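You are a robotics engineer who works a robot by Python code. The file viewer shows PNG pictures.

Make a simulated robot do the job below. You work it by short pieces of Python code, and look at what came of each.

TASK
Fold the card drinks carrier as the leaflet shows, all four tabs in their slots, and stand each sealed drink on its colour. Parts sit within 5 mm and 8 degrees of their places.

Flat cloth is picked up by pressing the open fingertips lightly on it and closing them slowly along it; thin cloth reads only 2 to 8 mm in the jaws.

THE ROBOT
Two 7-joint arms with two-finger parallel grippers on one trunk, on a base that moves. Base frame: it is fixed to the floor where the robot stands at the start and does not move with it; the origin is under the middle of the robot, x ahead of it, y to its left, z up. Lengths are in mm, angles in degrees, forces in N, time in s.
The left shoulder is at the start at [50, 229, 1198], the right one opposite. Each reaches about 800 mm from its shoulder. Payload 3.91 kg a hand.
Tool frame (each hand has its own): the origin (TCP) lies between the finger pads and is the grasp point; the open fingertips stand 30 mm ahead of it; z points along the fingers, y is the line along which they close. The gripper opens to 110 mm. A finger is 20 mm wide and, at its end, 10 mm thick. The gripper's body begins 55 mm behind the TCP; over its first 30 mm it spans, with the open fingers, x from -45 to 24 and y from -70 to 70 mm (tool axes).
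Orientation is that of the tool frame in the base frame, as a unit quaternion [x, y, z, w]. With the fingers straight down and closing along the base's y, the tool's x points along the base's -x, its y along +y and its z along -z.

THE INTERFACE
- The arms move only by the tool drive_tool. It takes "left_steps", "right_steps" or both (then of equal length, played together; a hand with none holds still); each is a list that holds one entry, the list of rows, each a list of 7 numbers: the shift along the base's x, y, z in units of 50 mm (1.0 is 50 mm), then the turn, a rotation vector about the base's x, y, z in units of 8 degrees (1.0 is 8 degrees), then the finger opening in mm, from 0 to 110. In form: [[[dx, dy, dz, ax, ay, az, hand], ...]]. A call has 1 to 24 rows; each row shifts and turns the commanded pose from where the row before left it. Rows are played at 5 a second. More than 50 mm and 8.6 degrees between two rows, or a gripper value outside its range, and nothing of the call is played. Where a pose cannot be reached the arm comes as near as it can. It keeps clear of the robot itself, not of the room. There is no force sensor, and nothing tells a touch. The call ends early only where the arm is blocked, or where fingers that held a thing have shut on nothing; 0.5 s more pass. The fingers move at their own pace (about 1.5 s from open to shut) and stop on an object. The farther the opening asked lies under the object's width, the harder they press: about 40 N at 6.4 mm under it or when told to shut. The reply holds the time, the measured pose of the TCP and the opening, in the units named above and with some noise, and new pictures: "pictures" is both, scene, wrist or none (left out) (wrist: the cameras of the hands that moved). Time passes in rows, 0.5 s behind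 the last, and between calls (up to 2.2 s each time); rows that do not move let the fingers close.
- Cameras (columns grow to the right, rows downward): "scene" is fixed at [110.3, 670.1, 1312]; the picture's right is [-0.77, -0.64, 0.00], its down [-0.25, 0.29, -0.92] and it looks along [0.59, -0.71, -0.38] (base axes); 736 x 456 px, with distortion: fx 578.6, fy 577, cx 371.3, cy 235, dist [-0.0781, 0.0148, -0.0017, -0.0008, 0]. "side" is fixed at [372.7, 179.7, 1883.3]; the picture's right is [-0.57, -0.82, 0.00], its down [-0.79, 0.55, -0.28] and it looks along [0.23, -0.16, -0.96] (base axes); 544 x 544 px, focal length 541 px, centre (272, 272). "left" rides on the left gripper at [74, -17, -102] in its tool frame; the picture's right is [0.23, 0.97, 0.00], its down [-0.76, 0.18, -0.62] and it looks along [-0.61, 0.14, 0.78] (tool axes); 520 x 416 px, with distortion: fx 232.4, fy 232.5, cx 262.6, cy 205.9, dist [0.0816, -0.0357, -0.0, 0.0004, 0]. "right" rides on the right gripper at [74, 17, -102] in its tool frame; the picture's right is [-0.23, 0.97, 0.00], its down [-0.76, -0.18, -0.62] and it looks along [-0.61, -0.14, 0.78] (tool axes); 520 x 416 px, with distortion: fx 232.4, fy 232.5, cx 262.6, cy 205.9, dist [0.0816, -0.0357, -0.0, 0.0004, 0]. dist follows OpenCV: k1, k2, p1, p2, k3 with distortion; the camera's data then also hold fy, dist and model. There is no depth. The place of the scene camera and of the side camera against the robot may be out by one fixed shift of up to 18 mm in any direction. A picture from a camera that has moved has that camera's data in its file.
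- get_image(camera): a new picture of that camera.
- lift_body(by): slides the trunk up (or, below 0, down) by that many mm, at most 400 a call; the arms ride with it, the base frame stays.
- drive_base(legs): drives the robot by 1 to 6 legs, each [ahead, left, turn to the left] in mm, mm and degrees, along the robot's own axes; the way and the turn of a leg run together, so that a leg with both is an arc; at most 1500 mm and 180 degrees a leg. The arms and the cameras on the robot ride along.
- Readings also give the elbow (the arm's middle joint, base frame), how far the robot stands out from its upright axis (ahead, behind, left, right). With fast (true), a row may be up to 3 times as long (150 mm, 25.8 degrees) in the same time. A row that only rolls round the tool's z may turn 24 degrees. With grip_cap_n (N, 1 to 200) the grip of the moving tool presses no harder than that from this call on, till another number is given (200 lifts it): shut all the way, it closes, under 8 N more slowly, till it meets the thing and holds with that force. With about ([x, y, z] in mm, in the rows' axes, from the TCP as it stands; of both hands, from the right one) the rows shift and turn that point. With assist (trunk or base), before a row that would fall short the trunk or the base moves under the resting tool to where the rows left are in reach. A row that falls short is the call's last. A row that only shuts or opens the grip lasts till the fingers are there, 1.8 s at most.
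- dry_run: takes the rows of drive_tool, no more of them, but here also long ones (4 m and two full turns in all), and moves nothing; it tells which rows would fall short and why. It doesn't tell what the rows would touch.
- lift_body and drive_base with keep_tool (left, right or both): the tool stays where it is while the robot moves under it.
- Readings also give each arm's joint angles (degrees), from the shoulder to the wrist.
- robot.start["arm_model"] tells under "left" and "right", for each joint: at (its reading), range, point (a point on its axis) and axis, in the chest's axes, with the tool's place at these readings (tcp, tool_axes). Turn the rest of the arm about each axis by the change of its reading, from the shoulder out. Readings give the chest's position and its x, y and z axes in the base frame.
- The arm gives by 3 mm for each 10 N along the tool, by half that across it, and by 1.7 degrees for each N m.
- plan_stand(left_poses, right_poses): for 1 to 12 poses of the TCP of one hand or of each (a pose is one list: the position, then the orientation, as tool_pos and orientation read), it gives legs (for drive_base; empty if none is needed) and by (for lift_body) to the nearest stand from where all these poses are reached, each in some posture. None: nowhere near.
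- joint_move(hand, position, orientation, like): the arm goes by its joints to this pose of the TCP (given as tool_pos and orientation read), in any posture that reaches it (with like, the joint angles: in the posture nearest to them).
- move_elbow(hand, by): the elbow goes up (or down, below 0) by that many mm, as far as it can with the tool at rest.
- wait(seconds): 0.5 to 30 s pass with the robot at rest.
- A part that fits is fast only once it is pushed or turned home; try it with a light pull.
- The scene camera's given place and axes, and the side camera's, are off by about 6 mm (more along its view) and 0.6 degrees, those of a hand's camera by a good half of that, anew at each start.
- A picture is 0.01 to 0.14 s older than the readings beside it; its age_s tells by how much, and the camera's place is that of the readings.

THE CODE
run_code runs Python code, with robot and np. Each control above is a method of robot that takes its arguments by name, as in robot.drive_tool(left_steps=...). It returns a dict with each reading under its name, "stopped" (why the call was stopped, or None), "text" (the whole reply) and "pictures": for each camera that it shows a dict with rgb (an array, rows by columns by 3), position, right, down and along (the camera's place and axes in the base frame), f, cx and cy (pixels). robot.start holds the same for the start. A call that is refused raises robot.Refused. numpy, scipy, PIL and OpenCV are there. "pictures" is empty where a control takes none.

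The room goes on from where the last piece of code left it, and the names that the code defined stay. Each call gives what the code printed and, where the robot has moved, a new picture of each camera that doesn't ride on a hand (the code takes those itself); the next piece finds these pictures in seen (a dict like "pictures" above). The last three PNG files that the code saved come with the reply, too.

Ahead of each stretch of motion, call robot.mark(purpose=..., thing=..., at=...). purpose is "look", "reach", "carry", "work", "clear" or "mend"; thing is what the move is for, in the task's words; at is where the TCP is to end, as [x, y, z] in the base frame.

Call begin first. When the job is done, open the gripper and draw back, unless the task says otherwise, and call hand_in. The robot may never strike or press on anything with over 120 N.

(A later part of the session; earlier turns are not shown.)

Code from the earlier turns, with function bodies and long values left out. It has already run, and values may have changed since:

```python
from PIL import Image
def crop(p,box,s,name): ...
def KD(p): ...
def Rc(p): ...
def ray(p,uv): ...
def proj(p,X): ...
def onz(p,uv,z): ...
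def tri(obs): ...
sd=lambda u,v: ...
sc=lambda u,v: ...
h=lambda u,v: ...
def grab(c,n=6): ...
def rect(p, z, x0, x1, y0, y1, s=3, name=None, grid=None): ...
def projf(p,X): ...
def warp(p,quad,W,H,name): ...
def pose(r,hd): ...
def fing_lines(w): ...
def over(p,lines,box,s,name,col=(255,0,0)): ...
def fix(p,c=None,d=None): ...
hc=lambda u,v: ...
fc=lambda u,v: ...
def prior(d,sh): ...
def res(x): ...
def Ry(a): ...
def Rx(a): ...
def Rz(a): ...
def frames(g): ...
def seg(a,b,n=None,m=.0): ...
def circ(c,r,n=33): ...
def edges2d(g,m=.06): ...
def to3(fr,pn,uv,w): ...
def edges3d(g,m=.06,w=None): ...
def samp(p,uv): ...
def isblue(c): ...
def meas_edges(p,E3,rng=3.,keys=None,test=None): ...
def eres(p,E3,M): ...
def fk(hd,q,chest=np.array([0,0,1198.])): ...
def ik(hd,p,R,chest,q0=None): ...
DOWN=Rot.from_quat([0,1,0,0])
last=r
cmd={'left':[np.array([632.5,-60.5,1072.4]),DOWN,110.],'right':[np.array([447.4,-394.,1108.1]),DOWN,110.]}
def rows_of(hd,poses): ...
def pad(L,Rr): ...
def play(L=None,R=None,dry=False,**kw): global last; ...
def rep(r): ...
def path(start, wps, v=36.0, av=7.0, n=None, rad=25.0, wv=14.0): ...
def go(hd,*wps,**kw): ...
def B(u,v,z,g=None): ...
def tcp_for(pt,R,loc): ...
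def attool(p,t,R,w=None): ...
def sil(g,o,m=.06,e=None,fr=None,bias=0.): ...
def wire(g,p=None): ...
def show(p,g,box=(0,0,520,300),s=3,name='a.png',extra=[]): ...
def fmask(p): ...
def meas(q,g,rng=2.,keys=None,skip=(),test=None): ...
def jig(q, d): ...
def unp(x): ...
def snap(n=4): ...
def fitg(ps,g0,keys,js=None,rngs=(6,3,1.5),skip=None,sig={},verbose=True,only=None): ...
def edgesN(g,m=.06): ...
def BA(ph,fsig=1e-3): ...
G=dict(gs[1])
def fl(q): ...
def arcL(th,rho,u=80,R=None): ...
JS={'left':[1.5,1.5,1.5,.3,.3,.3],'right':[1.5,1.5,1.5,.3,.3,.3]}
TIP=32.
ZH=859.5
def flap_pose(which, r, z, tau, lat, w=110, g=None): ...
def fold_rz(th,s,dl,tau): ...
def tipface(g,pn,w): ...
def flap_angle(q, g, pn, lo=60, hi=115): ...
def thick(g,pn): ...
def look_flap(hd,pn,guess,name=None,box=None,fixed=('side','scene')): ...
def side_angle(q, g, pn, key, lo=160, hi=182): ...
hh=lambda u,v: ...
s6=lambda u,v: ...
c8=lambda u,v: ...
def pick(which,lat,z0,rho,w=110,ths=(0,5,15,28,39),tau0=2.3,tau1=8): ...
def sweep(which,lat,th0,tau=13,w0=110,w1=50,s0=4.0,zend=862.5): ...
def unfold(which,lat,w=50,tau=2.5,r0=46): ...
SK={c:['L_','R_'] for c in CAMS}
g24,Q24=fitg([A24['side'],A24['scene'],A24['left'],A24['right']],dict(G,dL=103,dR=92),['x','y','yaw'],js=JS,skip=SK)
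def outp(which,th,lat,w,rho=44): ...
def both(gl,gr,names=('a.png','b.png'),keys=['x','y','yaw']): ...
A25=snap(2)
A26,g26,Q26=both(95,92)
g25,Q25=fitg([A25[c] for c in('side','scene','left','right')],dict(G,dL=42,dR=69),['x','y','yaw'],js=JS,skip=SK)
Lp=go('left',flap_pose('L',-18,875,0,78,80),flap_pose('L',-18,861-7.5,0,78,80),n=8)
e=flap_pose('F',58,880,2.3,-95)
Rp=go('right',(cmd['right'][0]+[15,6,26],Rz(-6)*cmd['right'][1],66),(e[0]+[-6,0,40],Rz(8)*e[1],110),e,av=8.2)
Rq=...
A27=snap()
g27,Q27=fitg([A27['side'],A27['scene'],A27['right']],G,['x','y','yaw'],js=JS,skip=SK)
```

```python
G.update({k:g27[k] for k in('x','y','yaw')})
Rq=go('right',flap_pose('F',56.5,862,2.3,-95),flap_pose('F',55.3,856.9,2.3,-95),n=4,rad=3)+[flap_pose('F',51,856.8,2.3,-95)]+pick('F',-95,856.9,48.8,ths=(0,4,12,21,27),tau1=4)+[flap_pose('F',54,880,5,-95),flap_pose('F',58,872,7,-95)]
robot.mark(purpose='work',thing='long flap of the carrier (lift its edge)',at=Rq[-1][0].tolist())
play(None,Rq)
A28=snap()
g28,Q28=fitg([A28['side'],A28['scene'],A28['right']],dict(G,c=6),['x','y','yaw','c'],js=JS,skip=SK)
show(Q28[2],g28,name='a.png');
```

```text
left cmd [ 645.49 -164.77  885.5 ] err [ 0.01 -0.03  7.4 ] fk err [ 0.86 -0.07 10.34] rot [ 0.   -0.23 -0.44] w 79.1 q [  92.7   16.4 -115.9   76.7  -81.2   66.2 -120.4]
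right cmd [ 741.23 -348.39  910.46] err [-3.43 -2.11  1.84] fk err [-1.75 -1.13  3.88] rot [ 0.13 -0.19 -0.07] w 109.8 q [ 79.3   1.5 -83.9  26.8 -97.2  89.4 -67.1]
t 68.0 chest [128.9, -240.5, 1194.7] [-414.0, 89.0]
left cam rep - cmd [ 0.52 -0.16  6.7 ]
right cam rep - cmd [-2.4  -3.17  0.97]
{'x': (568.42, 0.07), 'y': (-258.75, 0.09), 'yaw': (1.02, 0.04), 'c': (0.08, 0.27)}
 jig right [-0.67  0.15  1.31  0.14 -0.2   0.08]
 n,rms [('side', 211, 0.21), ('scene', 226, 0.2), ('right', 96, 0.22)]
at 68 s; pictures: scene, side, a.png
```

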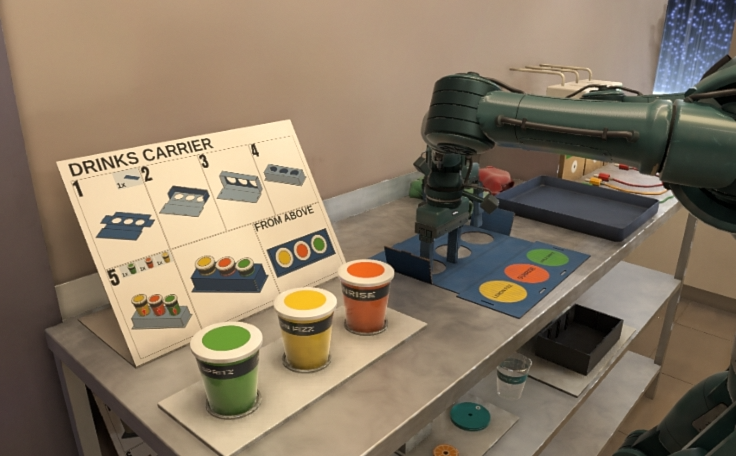

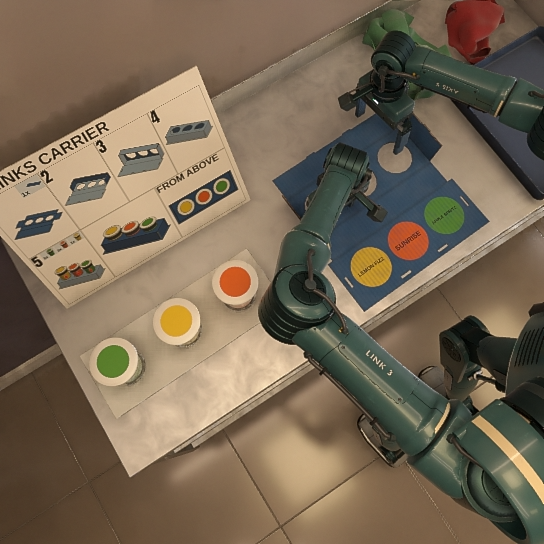

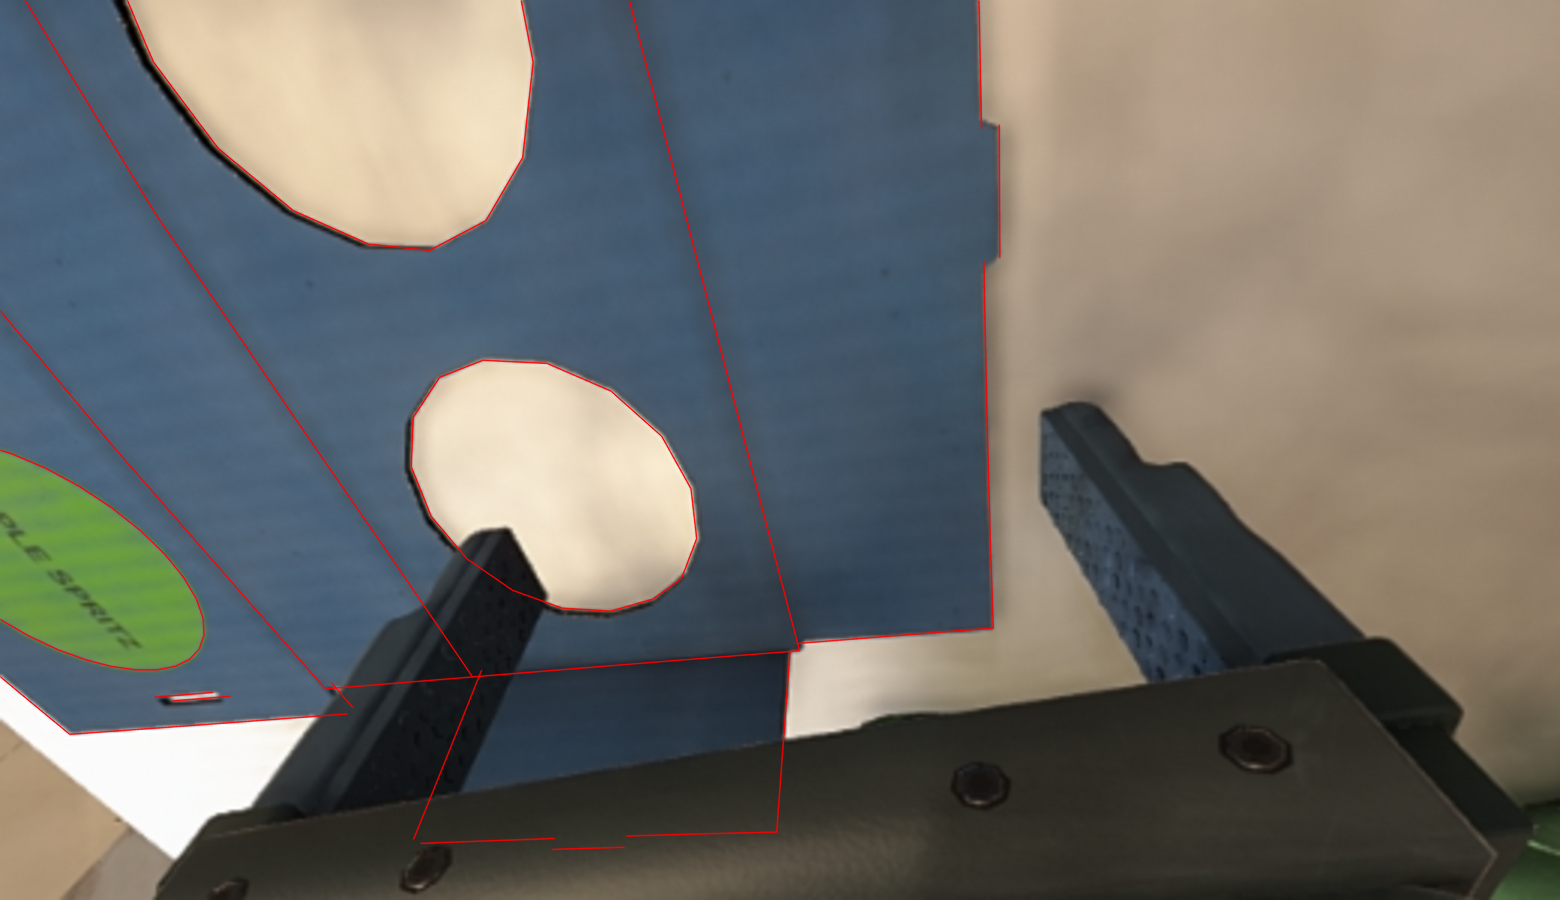

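```python
G.update({k:g28[k] for k in('x','y','yaw')})
def RF(tau): return Rz(G['yaw'])*Ry(tau)*Rz(-90)*DOWN
def pinch(tau,z,w): R=RF(tau); return (tcp_for(B(177.3-45.8,-95.5,z),R,[0,-45.8,TIP]),R,w)
Rq=go('right',pinch(0,864,88),pinch(0,857.1,80),n=6,rad=3)+[pinch(0,857.1,64)]
robot.mark(purpose='mend',thing='long flap of the carrier (did not lift; pinch its edge)',at=Rq[-1][0].tolist())
play(None,Rq,grip_cap_n=14)
print(last['right_grip_width'])
if 68<last['right_grip_width']<74:
    robot.mark(purpose='work',thing='long flap of the carrier (lift its edge)',at=pinch(-8.5,856.6,64)[0].tolist())
    play(None,[pinch(-2,857,64),pinch(-5.5,856.9,64),pinch(-8.5,856.9,64)])
A29=snap()
g29,Q29=fitg([A29['side'],A29['scene'],attool(A29['right'],cmd['right'][0],cmd['right'][1],71)],dict(G,c=11),['x','y','yaw','c'],js=JS,skip=SK)
show(Q29[2],g29,name='a.png');
```

```text
left cmd [ 645.49 -164.77  885.5 ] err [-0.89  0.17  6.7 ] fk err [ 0.86 -0.07 10.34] rot [ 0.   -0.23 -0.55] w 79.0 q [  92.7   16.4 -115.9   76.7  -81.2   66.2 -120.5]
right cmd [ 747.4  -351.06  889.1 ] err [-3.5  -1.94  0.9 ] fk err [-1.35 -0.53  4.4 ] rot [-0.08 -0.24 -0.21] w 70.1 q [  77.     7.1  -85.3   38.2 -100.5   81.7  -59.7]
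t 71.5 chest [128.9, -240.5, 1194.7] [-414.0, 89.0]
70.1
left cmd [ 645.49 -164.77  885.5 ] err [-1.19  0.07  7.1 ] fk err [ 0.74  0.23 11.24] rot [-0.11 -0.46 -0.67] w 79.0 q [  92.9   16.5 -116.    77.   -81.3   66.1 -120.3]
right cmd [ 742.16 -351.15  895.32] err [-1.16 -2.35  1.18] fk err [-0.77 -0.94  4.2 ] rot [-0.22  0.23 -0.31] w 69.8 q [  76.9   15.   -87.    55.5 -105.8   76.4  -48.9]
t 72.7 chest [129.0, -240.5, 1194.7] [-414.0, 89.0]
left cam rep - cmd [-0.38 -1.16  8.2 ]
right cam rep - cmd [ 0.62 -1.77  0.59]
{'x': (567.88, 0.07), 'y': (-258.61, 0.09), 'yaw': (0.79, 0.04), 'c': (12.13, 0.3)}
 jig right [-0.33  0.24  0.33 -0.25  0.57 -0.32]
 n,rms [('side', 209, 0.22), ('scene', 227, 0.2), ('right', 53, 0.12)]
at 73 s; pictures: scene, side, a.png
```

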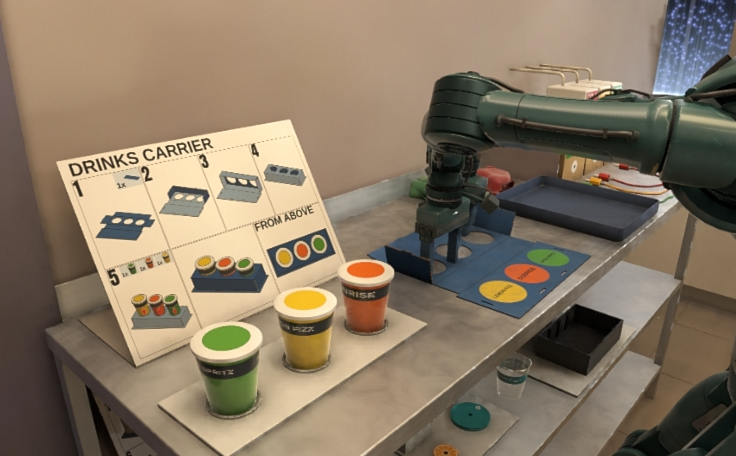

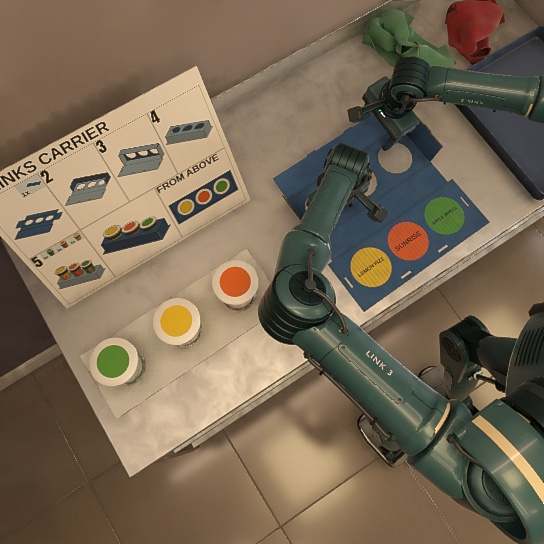

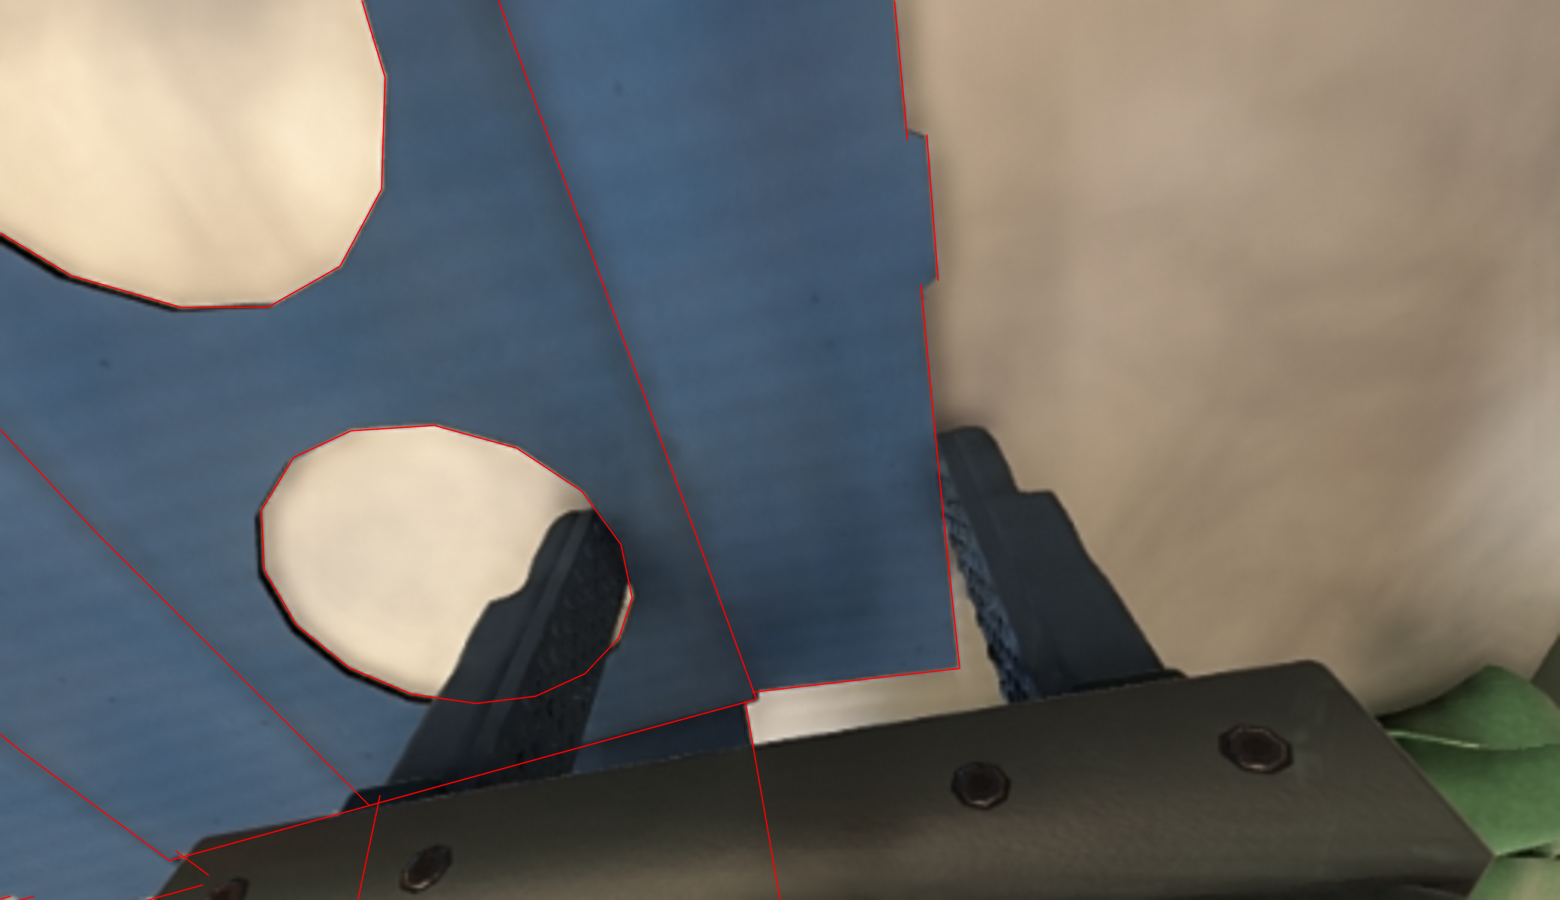

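```python
G.update({k:g29[k] for k in('x','y','yaw')})
gl,Ql=fitg([A29['side'],A29['scene'],attool(A29['left'],*pose(last,'left'),79)],g29,['x','y','yaw'],js=JS,skip=SK); print('L now',flap_angle(Ql[2],gl,'L',60,100))
p0=cmd['right']
Rq=[(p0[0],p0[1],78)]+path([p0[0],p0[1],84],[flap_pose('F',63,866,0,-92,104),flap_pose('F',58,859.2,5,-90,110)],n=5,rad=5)
robot.mark(purpose='reach',thing='long flap of the carrier',at=Rq[-1][0].tolist())
play(go('left',(cmd['left'][0]+[0,0,-2.5],),n=3),Rq,grip_cap_n=200)
A30=snap()
g30,Q30=fitg([A30['side'],A30['scene'],A30['right']],dict(G,c=7),['x','y','yaw','c'],js=JS,skip=SK)
show(Q30[2],g30,name='a.png');
```

```text
{'x': (567.88, 0.07), 'y': (-258.61, 0.09), 'yaw': (0.79, 0.04)}
 jig left [1.13 0.2  0.46 0.01 0.84 0.29]
 n,rms [('side', 209, 0.22), ('scene', 227, 0.2), ('left', 56, 0.21)]
L now (76.0594759378693, 0.32318100333213806)
left cmd [ 645.49 -164.77  883.  ] err [-0.99  0.17  9.2 ] fk err [ 0.71 -0.49 12.76] rot [ 0.01 -0.34 -0.55] w 79.0 q [  92.7   16.4 -115.9   76.8  -81.3   66.1 -120.4]
right cmd [ 734.49 -346.31  895.87] err [-1.79 -0.99 -0.77] fk err [ 0.34 -0.97  2.68] rot [ 0.19  0.03 -0.07] w 109.0 q [ 77.6   4.8 -85.   34.1 -97.7  86.3 -61.7]
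t 75.2 chest [128.5, -240.5, 1194.7] [-414.0, 89.0]
left cam rep - cmd [-0.08 -1.16 10.4 ]
right cam rep - cmd [-1.09 -2.94  1.  ]
{'x': (568.29, 0.08), 'y': (-259.05, 0.1), 'yaw': (0.92, 0.04), 'c': (-1.33, 0.27)}
 jig right [ 0.83  0.12  0.42  0.22 -0.29  0.14]
 n,rms [('side', 196, 0.24), ('scene', 224, 0.31), ('right', 91, 0.23)]
at 75 s; pictures: scene, side, a.png
```

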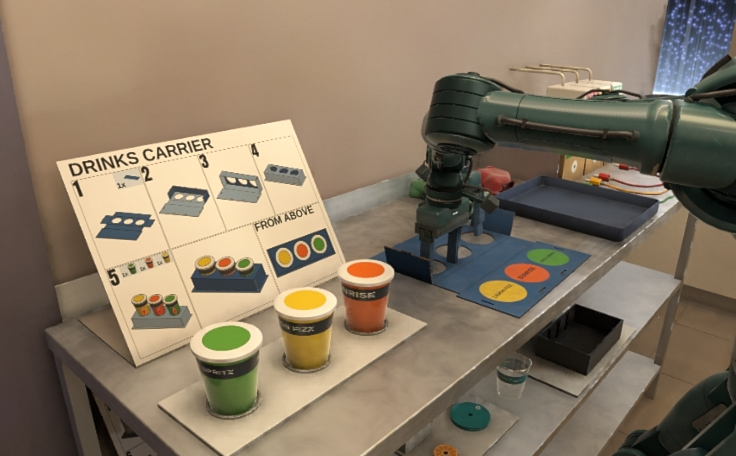

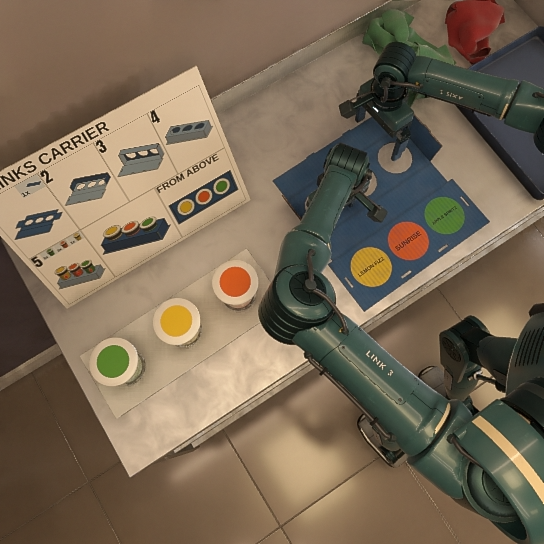

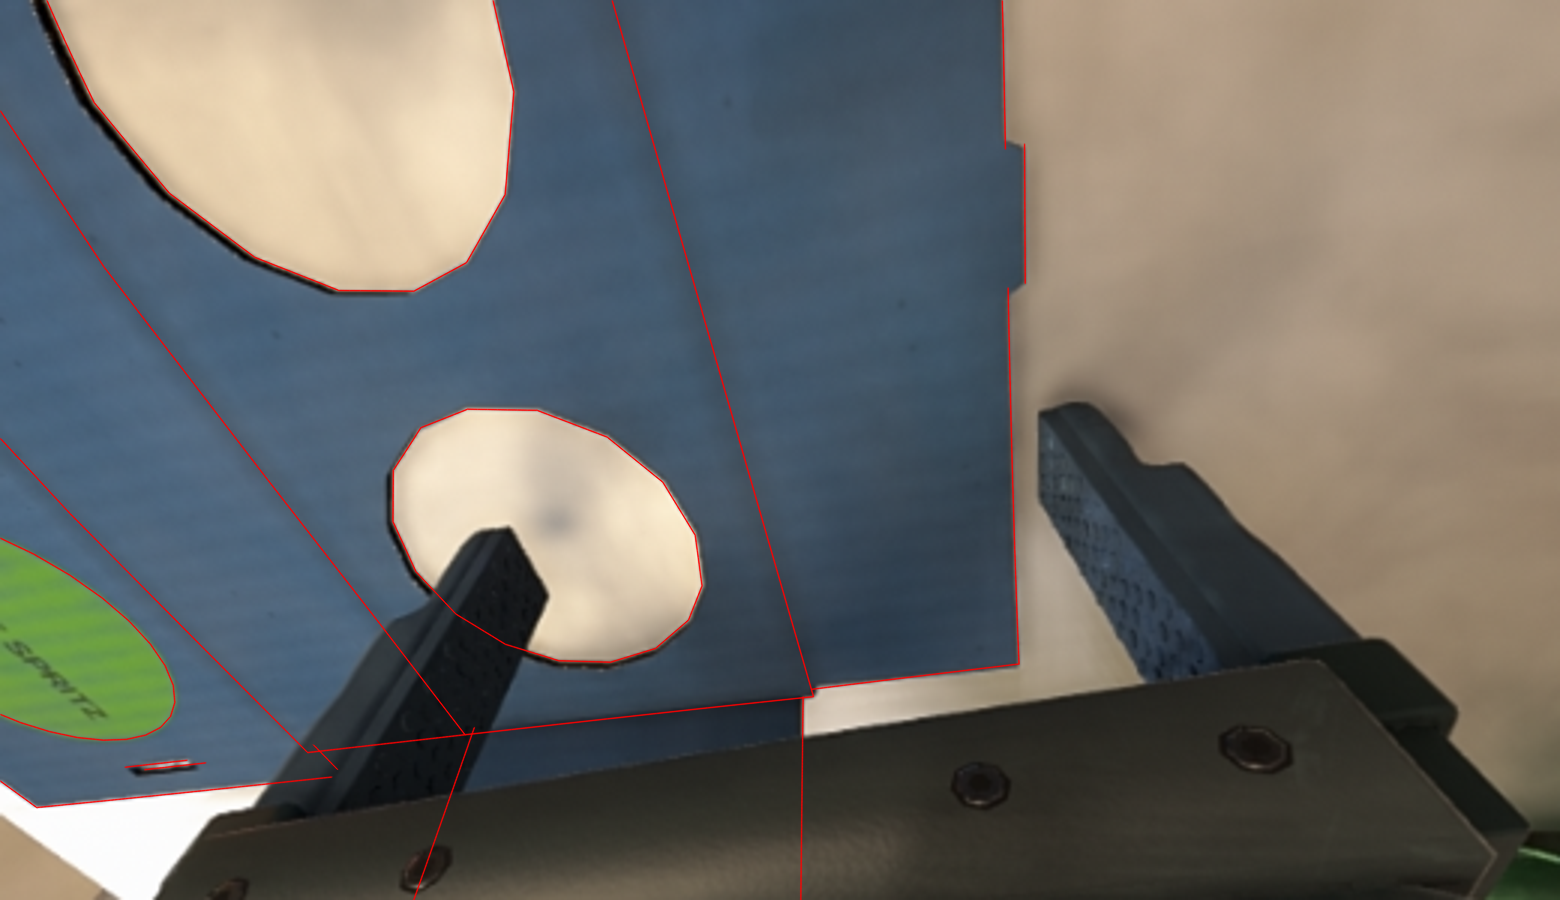

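```python
G.update({k:g30[k] for k in('x','y','yaw')})
pL=cmd['left'][0].copy()
Rq=go('right',pinch(0,858.5,84),pinch(0,857.1,82),n=4,rad=2)+[pinch(0,857.1,58)]
Rt=[pinch(t,857.1,58) for t in(-2,-7,-14,-21,-27,-31,-33)]
play(None,Rq+Rt,dry=True)
robot.mark(purpose='mend',thing='long flap of the carrier (sprang back; pinch its edge)',at=Rq[-1][0].tolist())
play(go('left',(pL+[0,0,8],),n=3),Rq,grip_cap_n=14)
if 68<last['right_grip_width']<74:
    robot.mark(purpose='work',thing='long flap of the carrier (fold up)',at=Rt[-1][0].tolist())
    play(None,Rt)
A31=snap()
g31,Q31=fitg([A31['side'],A31['scene'],attool(A31['right'],cmd['right'][0],cmd['right'][1],67)],dict(G,c=42,b=2),['x','y','yaw','c','b'],js=JS,skip=SK)
show(Q31[2],g31,name='a.png');
```

```text
DRY every row is in reach
left cmd [ 645.49 -164.77  891.  ] err [-1.29  0.67  1.3 ] fk err [-0.14  0.46  5.33] rot [ 0.12 -0.23 -0.09] w 79.1 q [  92.8   16.6 -115.9   77.1  -81.3   66.2 -119.8]
right cmd [ 747.11 -351.68  889.1 ] err [-0.31 -0.62  1.3 ] fk err [ 0.52 -0.35  4.21] rot [ 0.    0.   -0.03] w 70.2 q [ 77.2   6.6 -85.7  36.9 -99.8  81.5 -60.5]
t 78.3 chest [128.9, -239.0, 1194.3] [-414.0, 89.0]
STOPPED clock: 80.7
left_tool_pos: [643.9, -163.1, 893.1]
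left_orientation: [-0.018, 1.0, 0.001, 0.001]
left_grip_width: 79.0
left_joint angles: [92.9, 16.8, -115.9, 77.3, -81.2, 66.3, -119.8]
left_elbow: [484.2, 58.9, 1200.2]
right_tool_pos: [722.8, -352.6, 909.0]
right_orientation: [0.673, 0.684, 0.202, 0.198]
right_grip_width: 57.7
right_joint angles: [76.1, 28.1, -93.0, 86.4, -132.6, 64.7, -21.5]
right_elbow: [456.3, -598.3, 1124.3]
right joints allow a turn about the tool's z of: [220.0, -170.0]
trunk travel left (down, up): [-414.0, 89.0]
robot x, y, heading: [128.1, -238.6, -0.2]
stands out: [642.0, 295.0, 374.0, 420.0]
chest position: [129.2, -239.7, 1195.1]
chest axes: [[1.0, -0.0017, 0.0], [0.0017, 1.0, 0.0], [0.0, 0.0, 1.0]]
stopped in row 7 (right hand): the held thing left the tool; the commanded pose is now the measured one
Traceback (most recent call last):
  File "code46", line 11, in <module>
    play(None,Rt)
    ~~~~^^^^^^^^^
  File "code12", line 25, in play
    if r['stopped']: print('STOPPED',r['text']); raise RuntimeError(r['stopped'])
                                                 ^^^^^^^^^^^^^^^^^^^^^^^^^^^^^^^^
RuntimeError: stopped in row 7 (right hand): the held thing left the tool; the commanded pose is now the measured one
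at 81 s; pictures: scene, side
```

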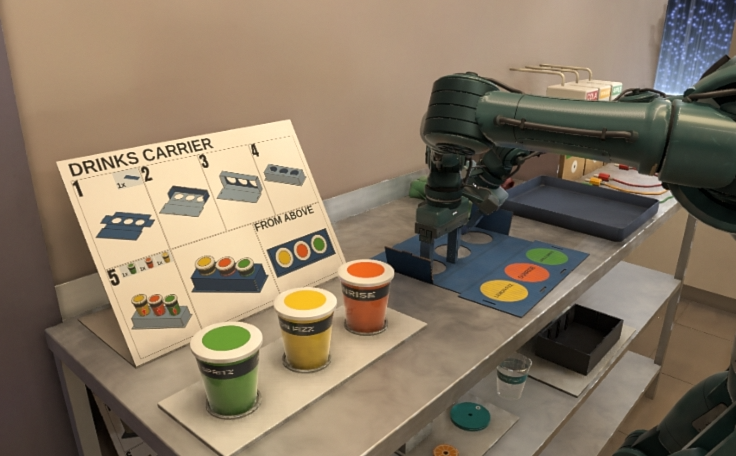

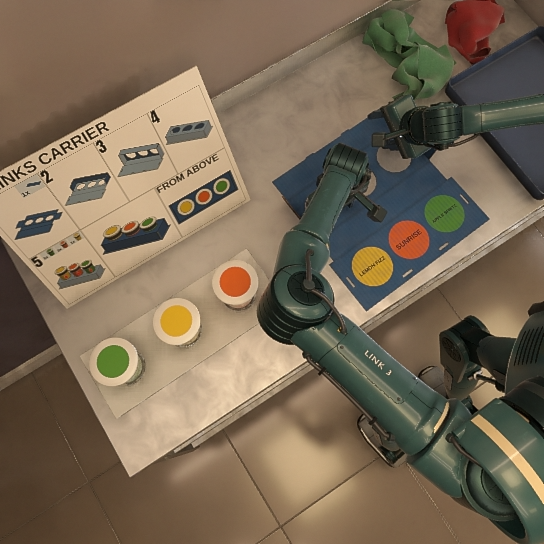

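```python
rep(last)
A31=snap()
g31,Q31=fitg([A31['side'],A31['scene'],A31['right'],A31['left']],dict(G,c=3),['x','y','yaw','c','b'],js=JS,skip=SK)
show(Q31[2],g31,name='a.png');show(Q31[1],g31,(350,190,530,300),8,name='b.png');
```

```text
left cmd [ 645.49 -164.77  891.  ] err [-1.59  1.67  2.1 ] fk err [-0.67  1.55  5.99] rot [ 0.12 -0.11 -0.09] w 79.0 q [  92.9   16.8 -115.9   77.3  -81.2   66.3 -119.8]
right cmd [ 722.3  -352.08  908.88] err [ 0.5  -0.52  0.12] fk err [ 0.61 -0.1   3.77] rot [0.06 0.15 0.02] w 57.7 q [  76.1   28.1  -93.    86.4 -132.6   64.7  -21.5]
t 80.7 chest [129.2, -239.7, 1195.1] [-414.0, 89.0]
left cam rep - cmd [-0.98  0.24  1.1 ]
right cam rep - cmd [ 0.79 -2.45  0.41]
{'x': (569.56, 0.07), 'y': (-260.66, 0.1), 'yaw': (1.98, 0.04), 'c': (0.31, 0.58), 'b': (-0.63, 0.19)}
 jig right [ 0.97  0.57 -0.86  0.14  0.35 -0.05]
 jig left [-0.35  1.23  1.82 -0.14  0.39  0.17]
 n,rms [('side', 206, 0.19), ('scene', 203, 0.24), ('right', 55, 0.12), ('left', 55, 0.22)]
at 81 s; pictures: a.png, b.png
```

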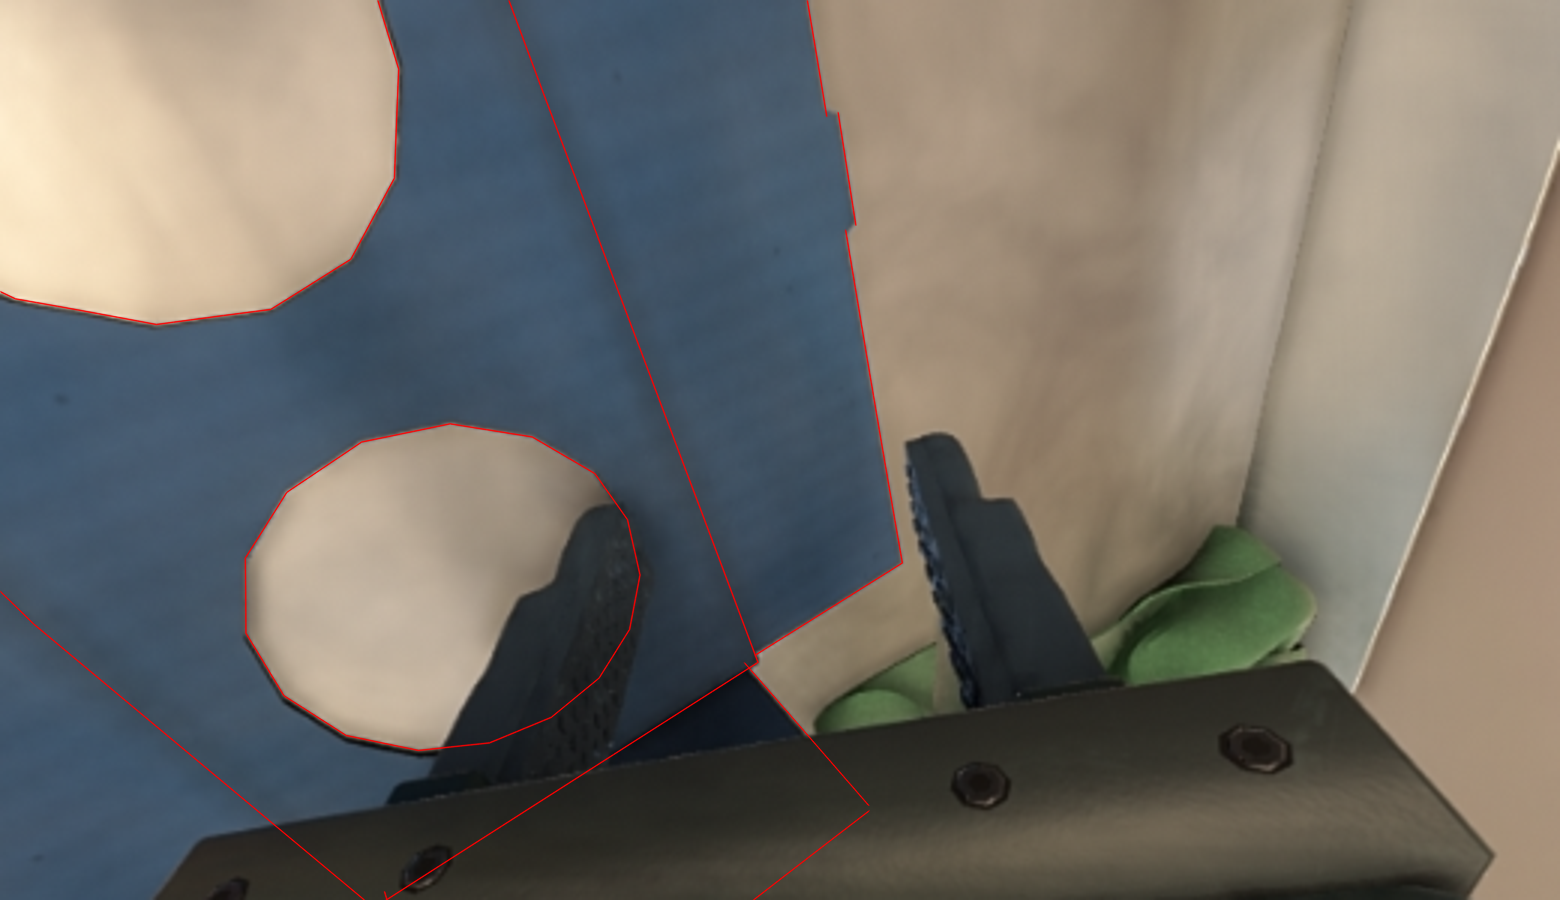

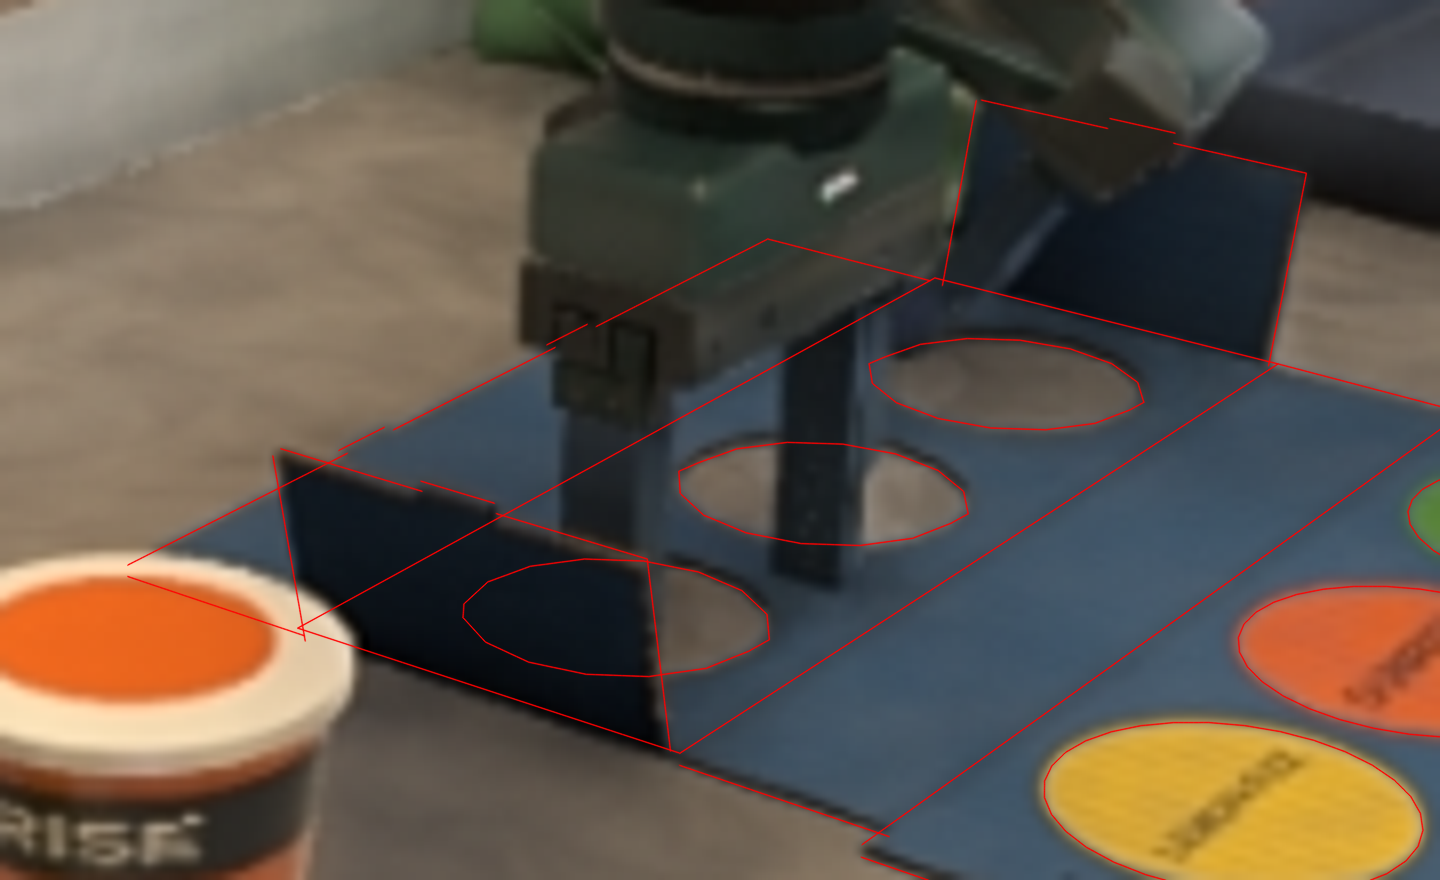

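```python
G.update({k:g31[k] for k in('x','y','yaw')}); G['dL']=76.
def Lgrip(b,w,d=76.,rho=24):
    g=dict(G,b=b,dL=d); o,R=frames(g)['L']; Rt=Rz(G['yaw'])*Ry(-b)*Rx(d-90)*DOWN
    return (tcp_for(o+R.apply([50,rho,0]),Rt,[0,0,TIP]),Rt,w)
def pinch2(tau,w,b=8.,s=6.5,half=35.3):
    R=RF(tau); pt=to3(frames(dict(G,b=b)),'deck',[87.7,-95.1],-1.5)[0]
    return (tcp_for(pt,R,[0,-half,TIP-s]),R,w)
e=Lgrip(0,30)
Lp=go('left',(cmd['left'][0]+[4,2,66],None,60),Lgrip(0,36,rho=70),e,rad=14,v=26)
Rq=go('right',(cmd['right'][0]+[0,0,12],None,66),pinch2(2,90),n=len(Lp),rad=8)
for p in Lp: print(Rz(-G['yaw']).apply(p[0]+p[1].apply([0,p[2]/2+10,TIP])-B(0,0,0)),round(p[2]))
play(Lp,Rq,dry=True)
play([e]+[Lgrip(8,0)]*8,[pinch2(t,50) for t in(2,-5,-12,-19,-26,-33,-40,-45,-48)],dry=True)
```

```text
[ 79.64 142.04 868.49] 77
[ 80.82 139.7  887.46] 71
[ 82.29 136.77 911.18] 64
[ 85.67 142.55 923.76] 57
[ 91.52 159.43 922.26] 50
[ 97.43 176.47 921.12] 43
[102.58 189.86 917.7 ] 36
[103.58 187.31 898.98] 33
[103.58 182.45 883.78] 31
[103.58 180.2  876.74] 30
DRY every row is in reach
DRY every row is in reach
at 81 s; pictures: scene, side
```

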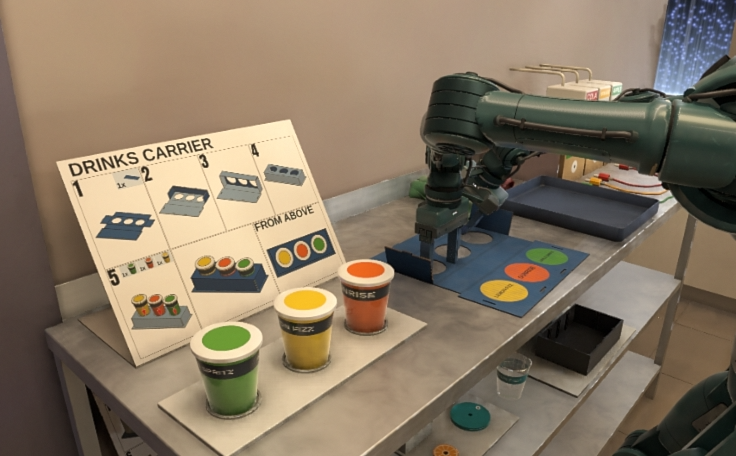

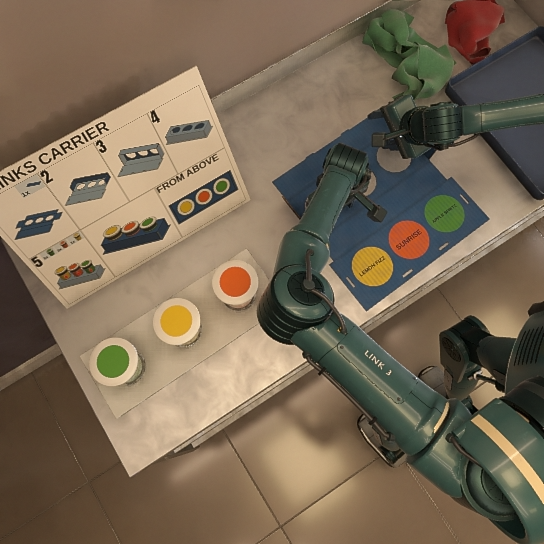

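```python
Lp=go('left',(cmd['left'][0]+[4,2,70],None,60),Lgrip(0,36,rho=75),e,rad=14,v=26)
Rq=go('right',(cmd['right'][0]+[0,0,12],None,66),pinch2(2,90),n=len(Lp),rad=8)
robot.mark(purpose='mend',thing='left end flap (to tip the deck up for the long flap)',at=e[0].tolist())
play(Lp,Rq,grip_cap_n=30)
A32=snap()
g32,Q32=fitg([A32['side'],A32['scene'],A32['right'],A32['left']],G,['x','y','yaw'],js=JS,skip=SK)
print(flap_angle(Q32[3],g32,'L',60,100))
show(Q32[2],g32,name='a.png');show(Q32[3],g32,name='b.png');
```

```text
left cmd [667.42 -93.5  913.84] err [-1.52 -1.    0.66] fk err [-0.66  0.23  5.73] rot [ 0.22  0.13 -0.04] w 29.9 q [  91.5   32.8 -110.1   79.1  -74.3   61.6 -136.9]
right cmd [ 749.56 -349.59  894.48] err [-1.16 -2.71  2.42] fk err [-0.92 -1.92  4.59] rot [-0.3   0.26 -0.36] w 89.8 q [ 78.3   3.6 -86.4  30.9 -97.8  83.6 -64.3]
t 83.9 chest [129.2, -239.8, 1195.4] [-414.0, 89.0]
left cam rep - cmd [-0.18 -1.72  1.48]
right cam rep - cmd [ 0.87 -3.18  1.58]
{'x': (569.37, 0.07), 'y': (-260.32, 0.08), 'yaw': (1.99, 0.04)}
 jig right [ 1.21 -0.74  1.51 -0.24  0.21 -0.19]
 jig left [-1.06  0.89  1.93  0.04 -0.04  0.23]
 n,rms [('side', 243, 0.14), ('scene', 237, 0.2), ('right', 85, 0.2), ('left', 87, 0.18)]
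(75.18459672079892, 0.28906700015068054)
at 84 s; pictures: scene, side, a.png, b.png
```

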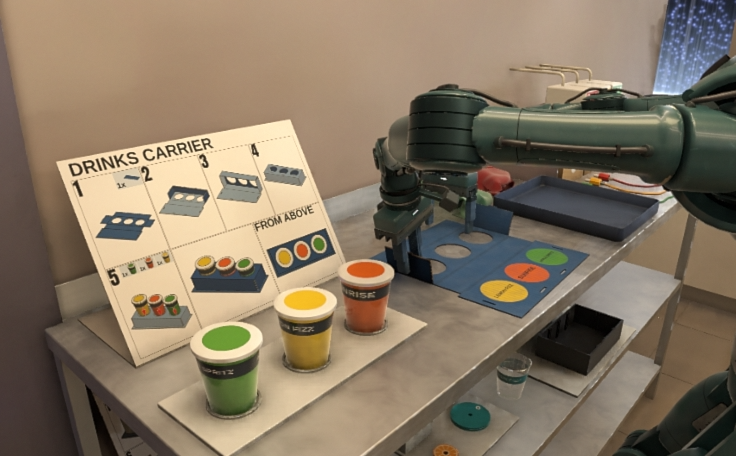

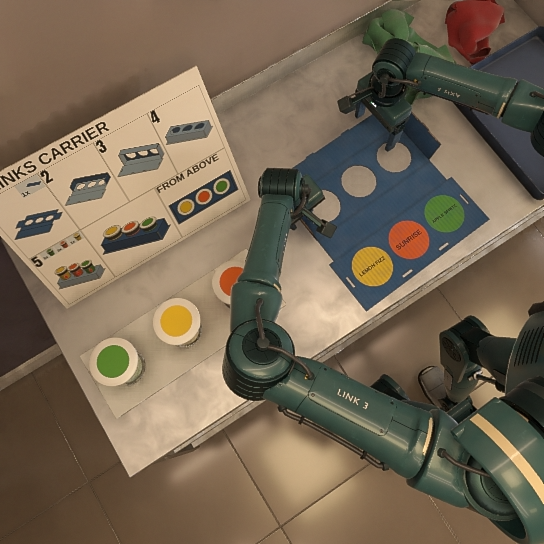

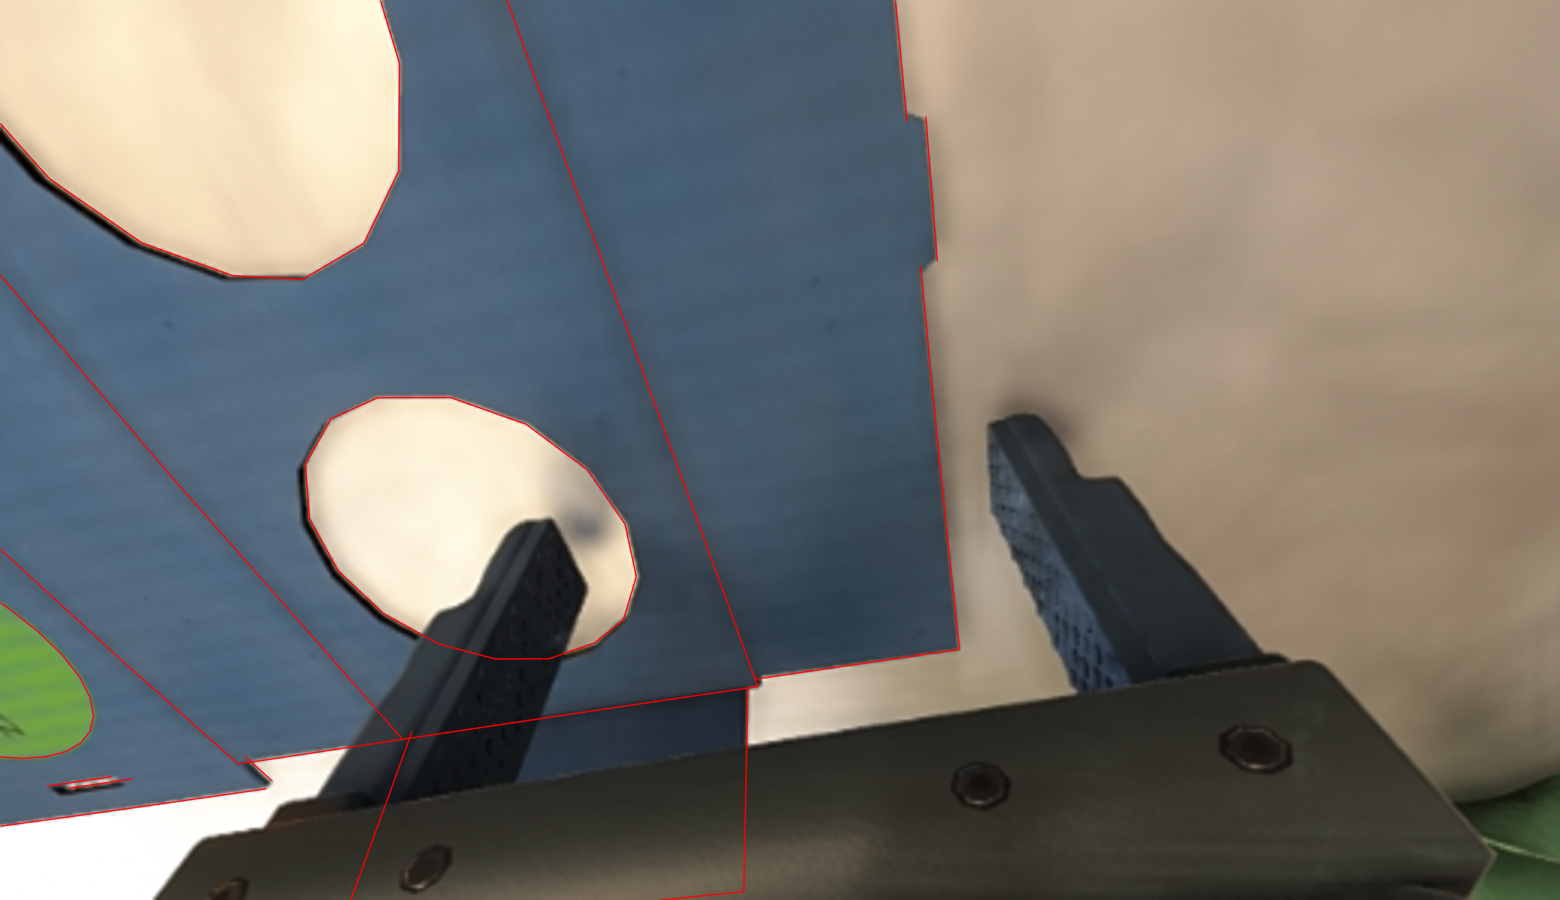

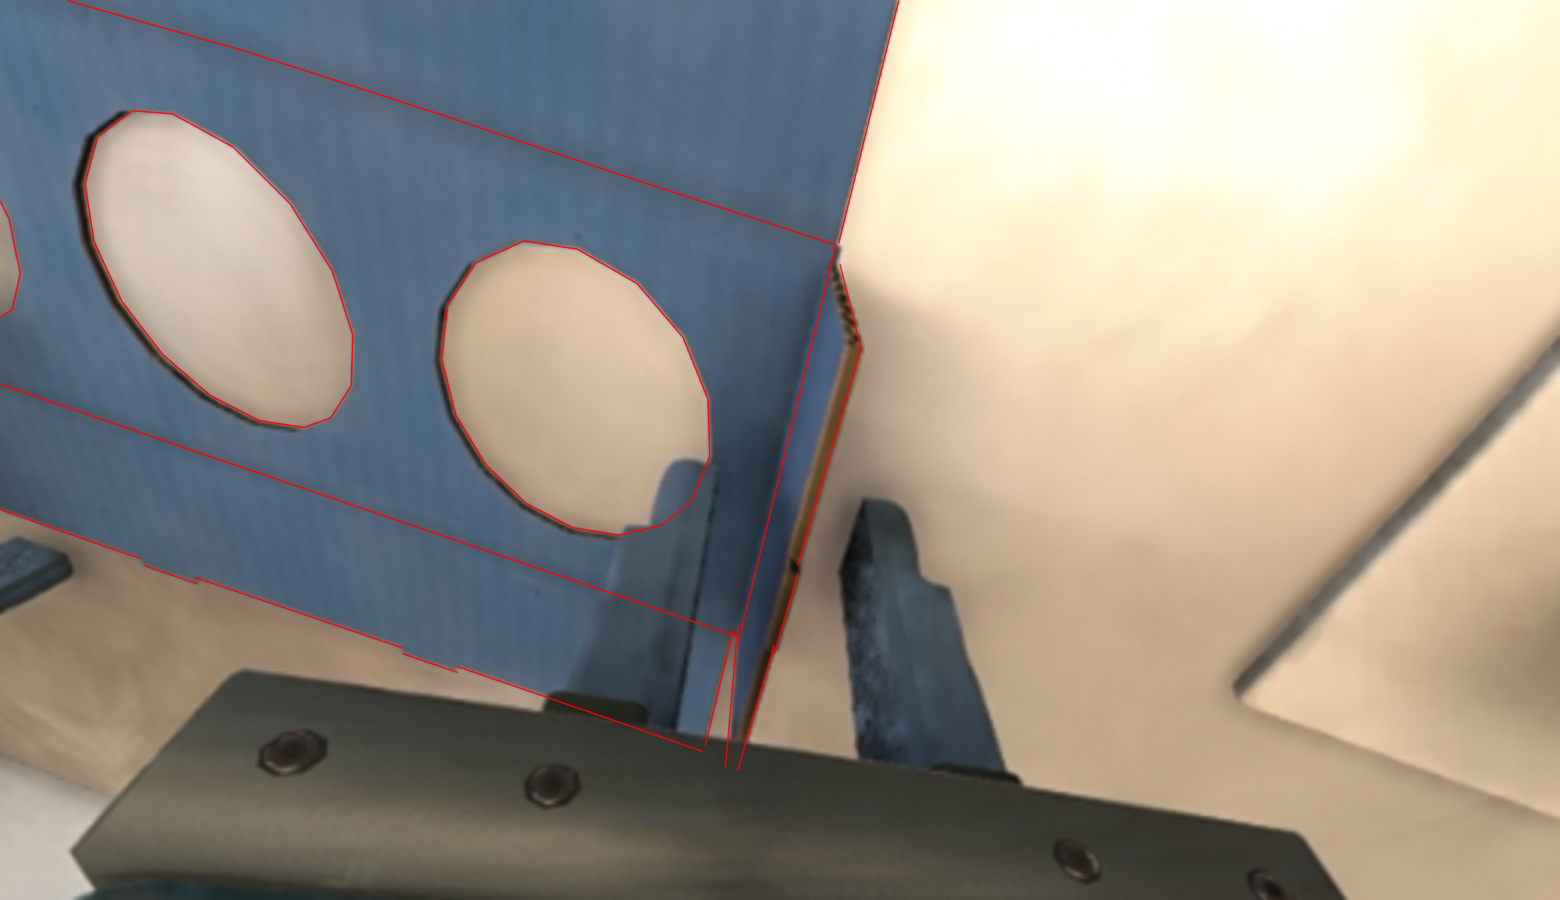

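```python
G.update({k:g32[k] for k in('x','y','yaw')})
cmd['left'][0]=cmd['left'][0]+[-.5,.4,1.2]; cmd['right'][0]=cmd['right'][0]+[.8,-.6,.3]
def about_b(p0,b,w,dz=0):
    o=B(G['H'],0,ZH); T=Rz(G['yaw'])*Ry(-b)*Rz(-G['yaw']); return (o+T.apply(p0[0]-o)+[0,0,dz],T*p0[1],w)
Lg0=list(cmd['left'])
robot.mark(purpose='work',thing='deck of the carrier (tip it up by the left flap)',at=about_b(Lg0,8,0)[0].tolist())
play([about_b(Lg0,0,0)]+[about_b(Lg0,b,0,b/8) for b in(2.5,6,8)])
A33=snap()
g33,Q33=fitg([A33['side'],A33['scene'],A33['right'],A33['left']],dict(G,b=8),['x','y','yaw','b','c','a'],js=JS,skip=SK,sig={'a':2})
show(Q33[2],g33,name='a.png');show(Q33[1],g33,(350,190,600,320),6,name='b.png');
```

```text
left cmd [658.71 -93.38 922.42] err [ 0.39 -0.32  2.38] fk err [0.1  0.4  4.89] rot [-0.31  0.38 -0.03] w 2.4 q [  94.    37.  -112.    89.1  -83.1   54.7 -129.4]
right cmd [ 750.36 -350.19  894.78] err [-1.86 -1.31  2.62] fk err [-1.25 -1.7   4.21] rot [-0.3   0.26 -0.36] w 89.8 q [ 78.3   3.6 -86.4  30.8 -97.8  83.5 -64.4]
t 85.8 chest [129.1, -239.6, 1195.5] [-414.0, 89.0]
left cam rep - cmd [1.05 0.64 1.9 ]
right cam rep - cmd [-0.03 -2.18  1.58]
{'x': (570.23, 0.07), 'y': (-260.51, 0.09), 'yaw': (2.3, 0.04), 'b': (6.57, 0.48), 'c': (-0.43, 0.74), 'a': (1.17, 0.25)}
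 jig right [ 0.23  0.45  0.89 -0.22  0.34 -0.17]
 jig left [-0.4   1.14  0.7  -0.34  0.16  0.22]
 n,rms [('side', 250, 0.13), ('scene', 204, 0.27), ('right', 59, 0.39), ('left', 67, 0.36)]
at 86 s; pictures: scene, side, a.png, b.png
```

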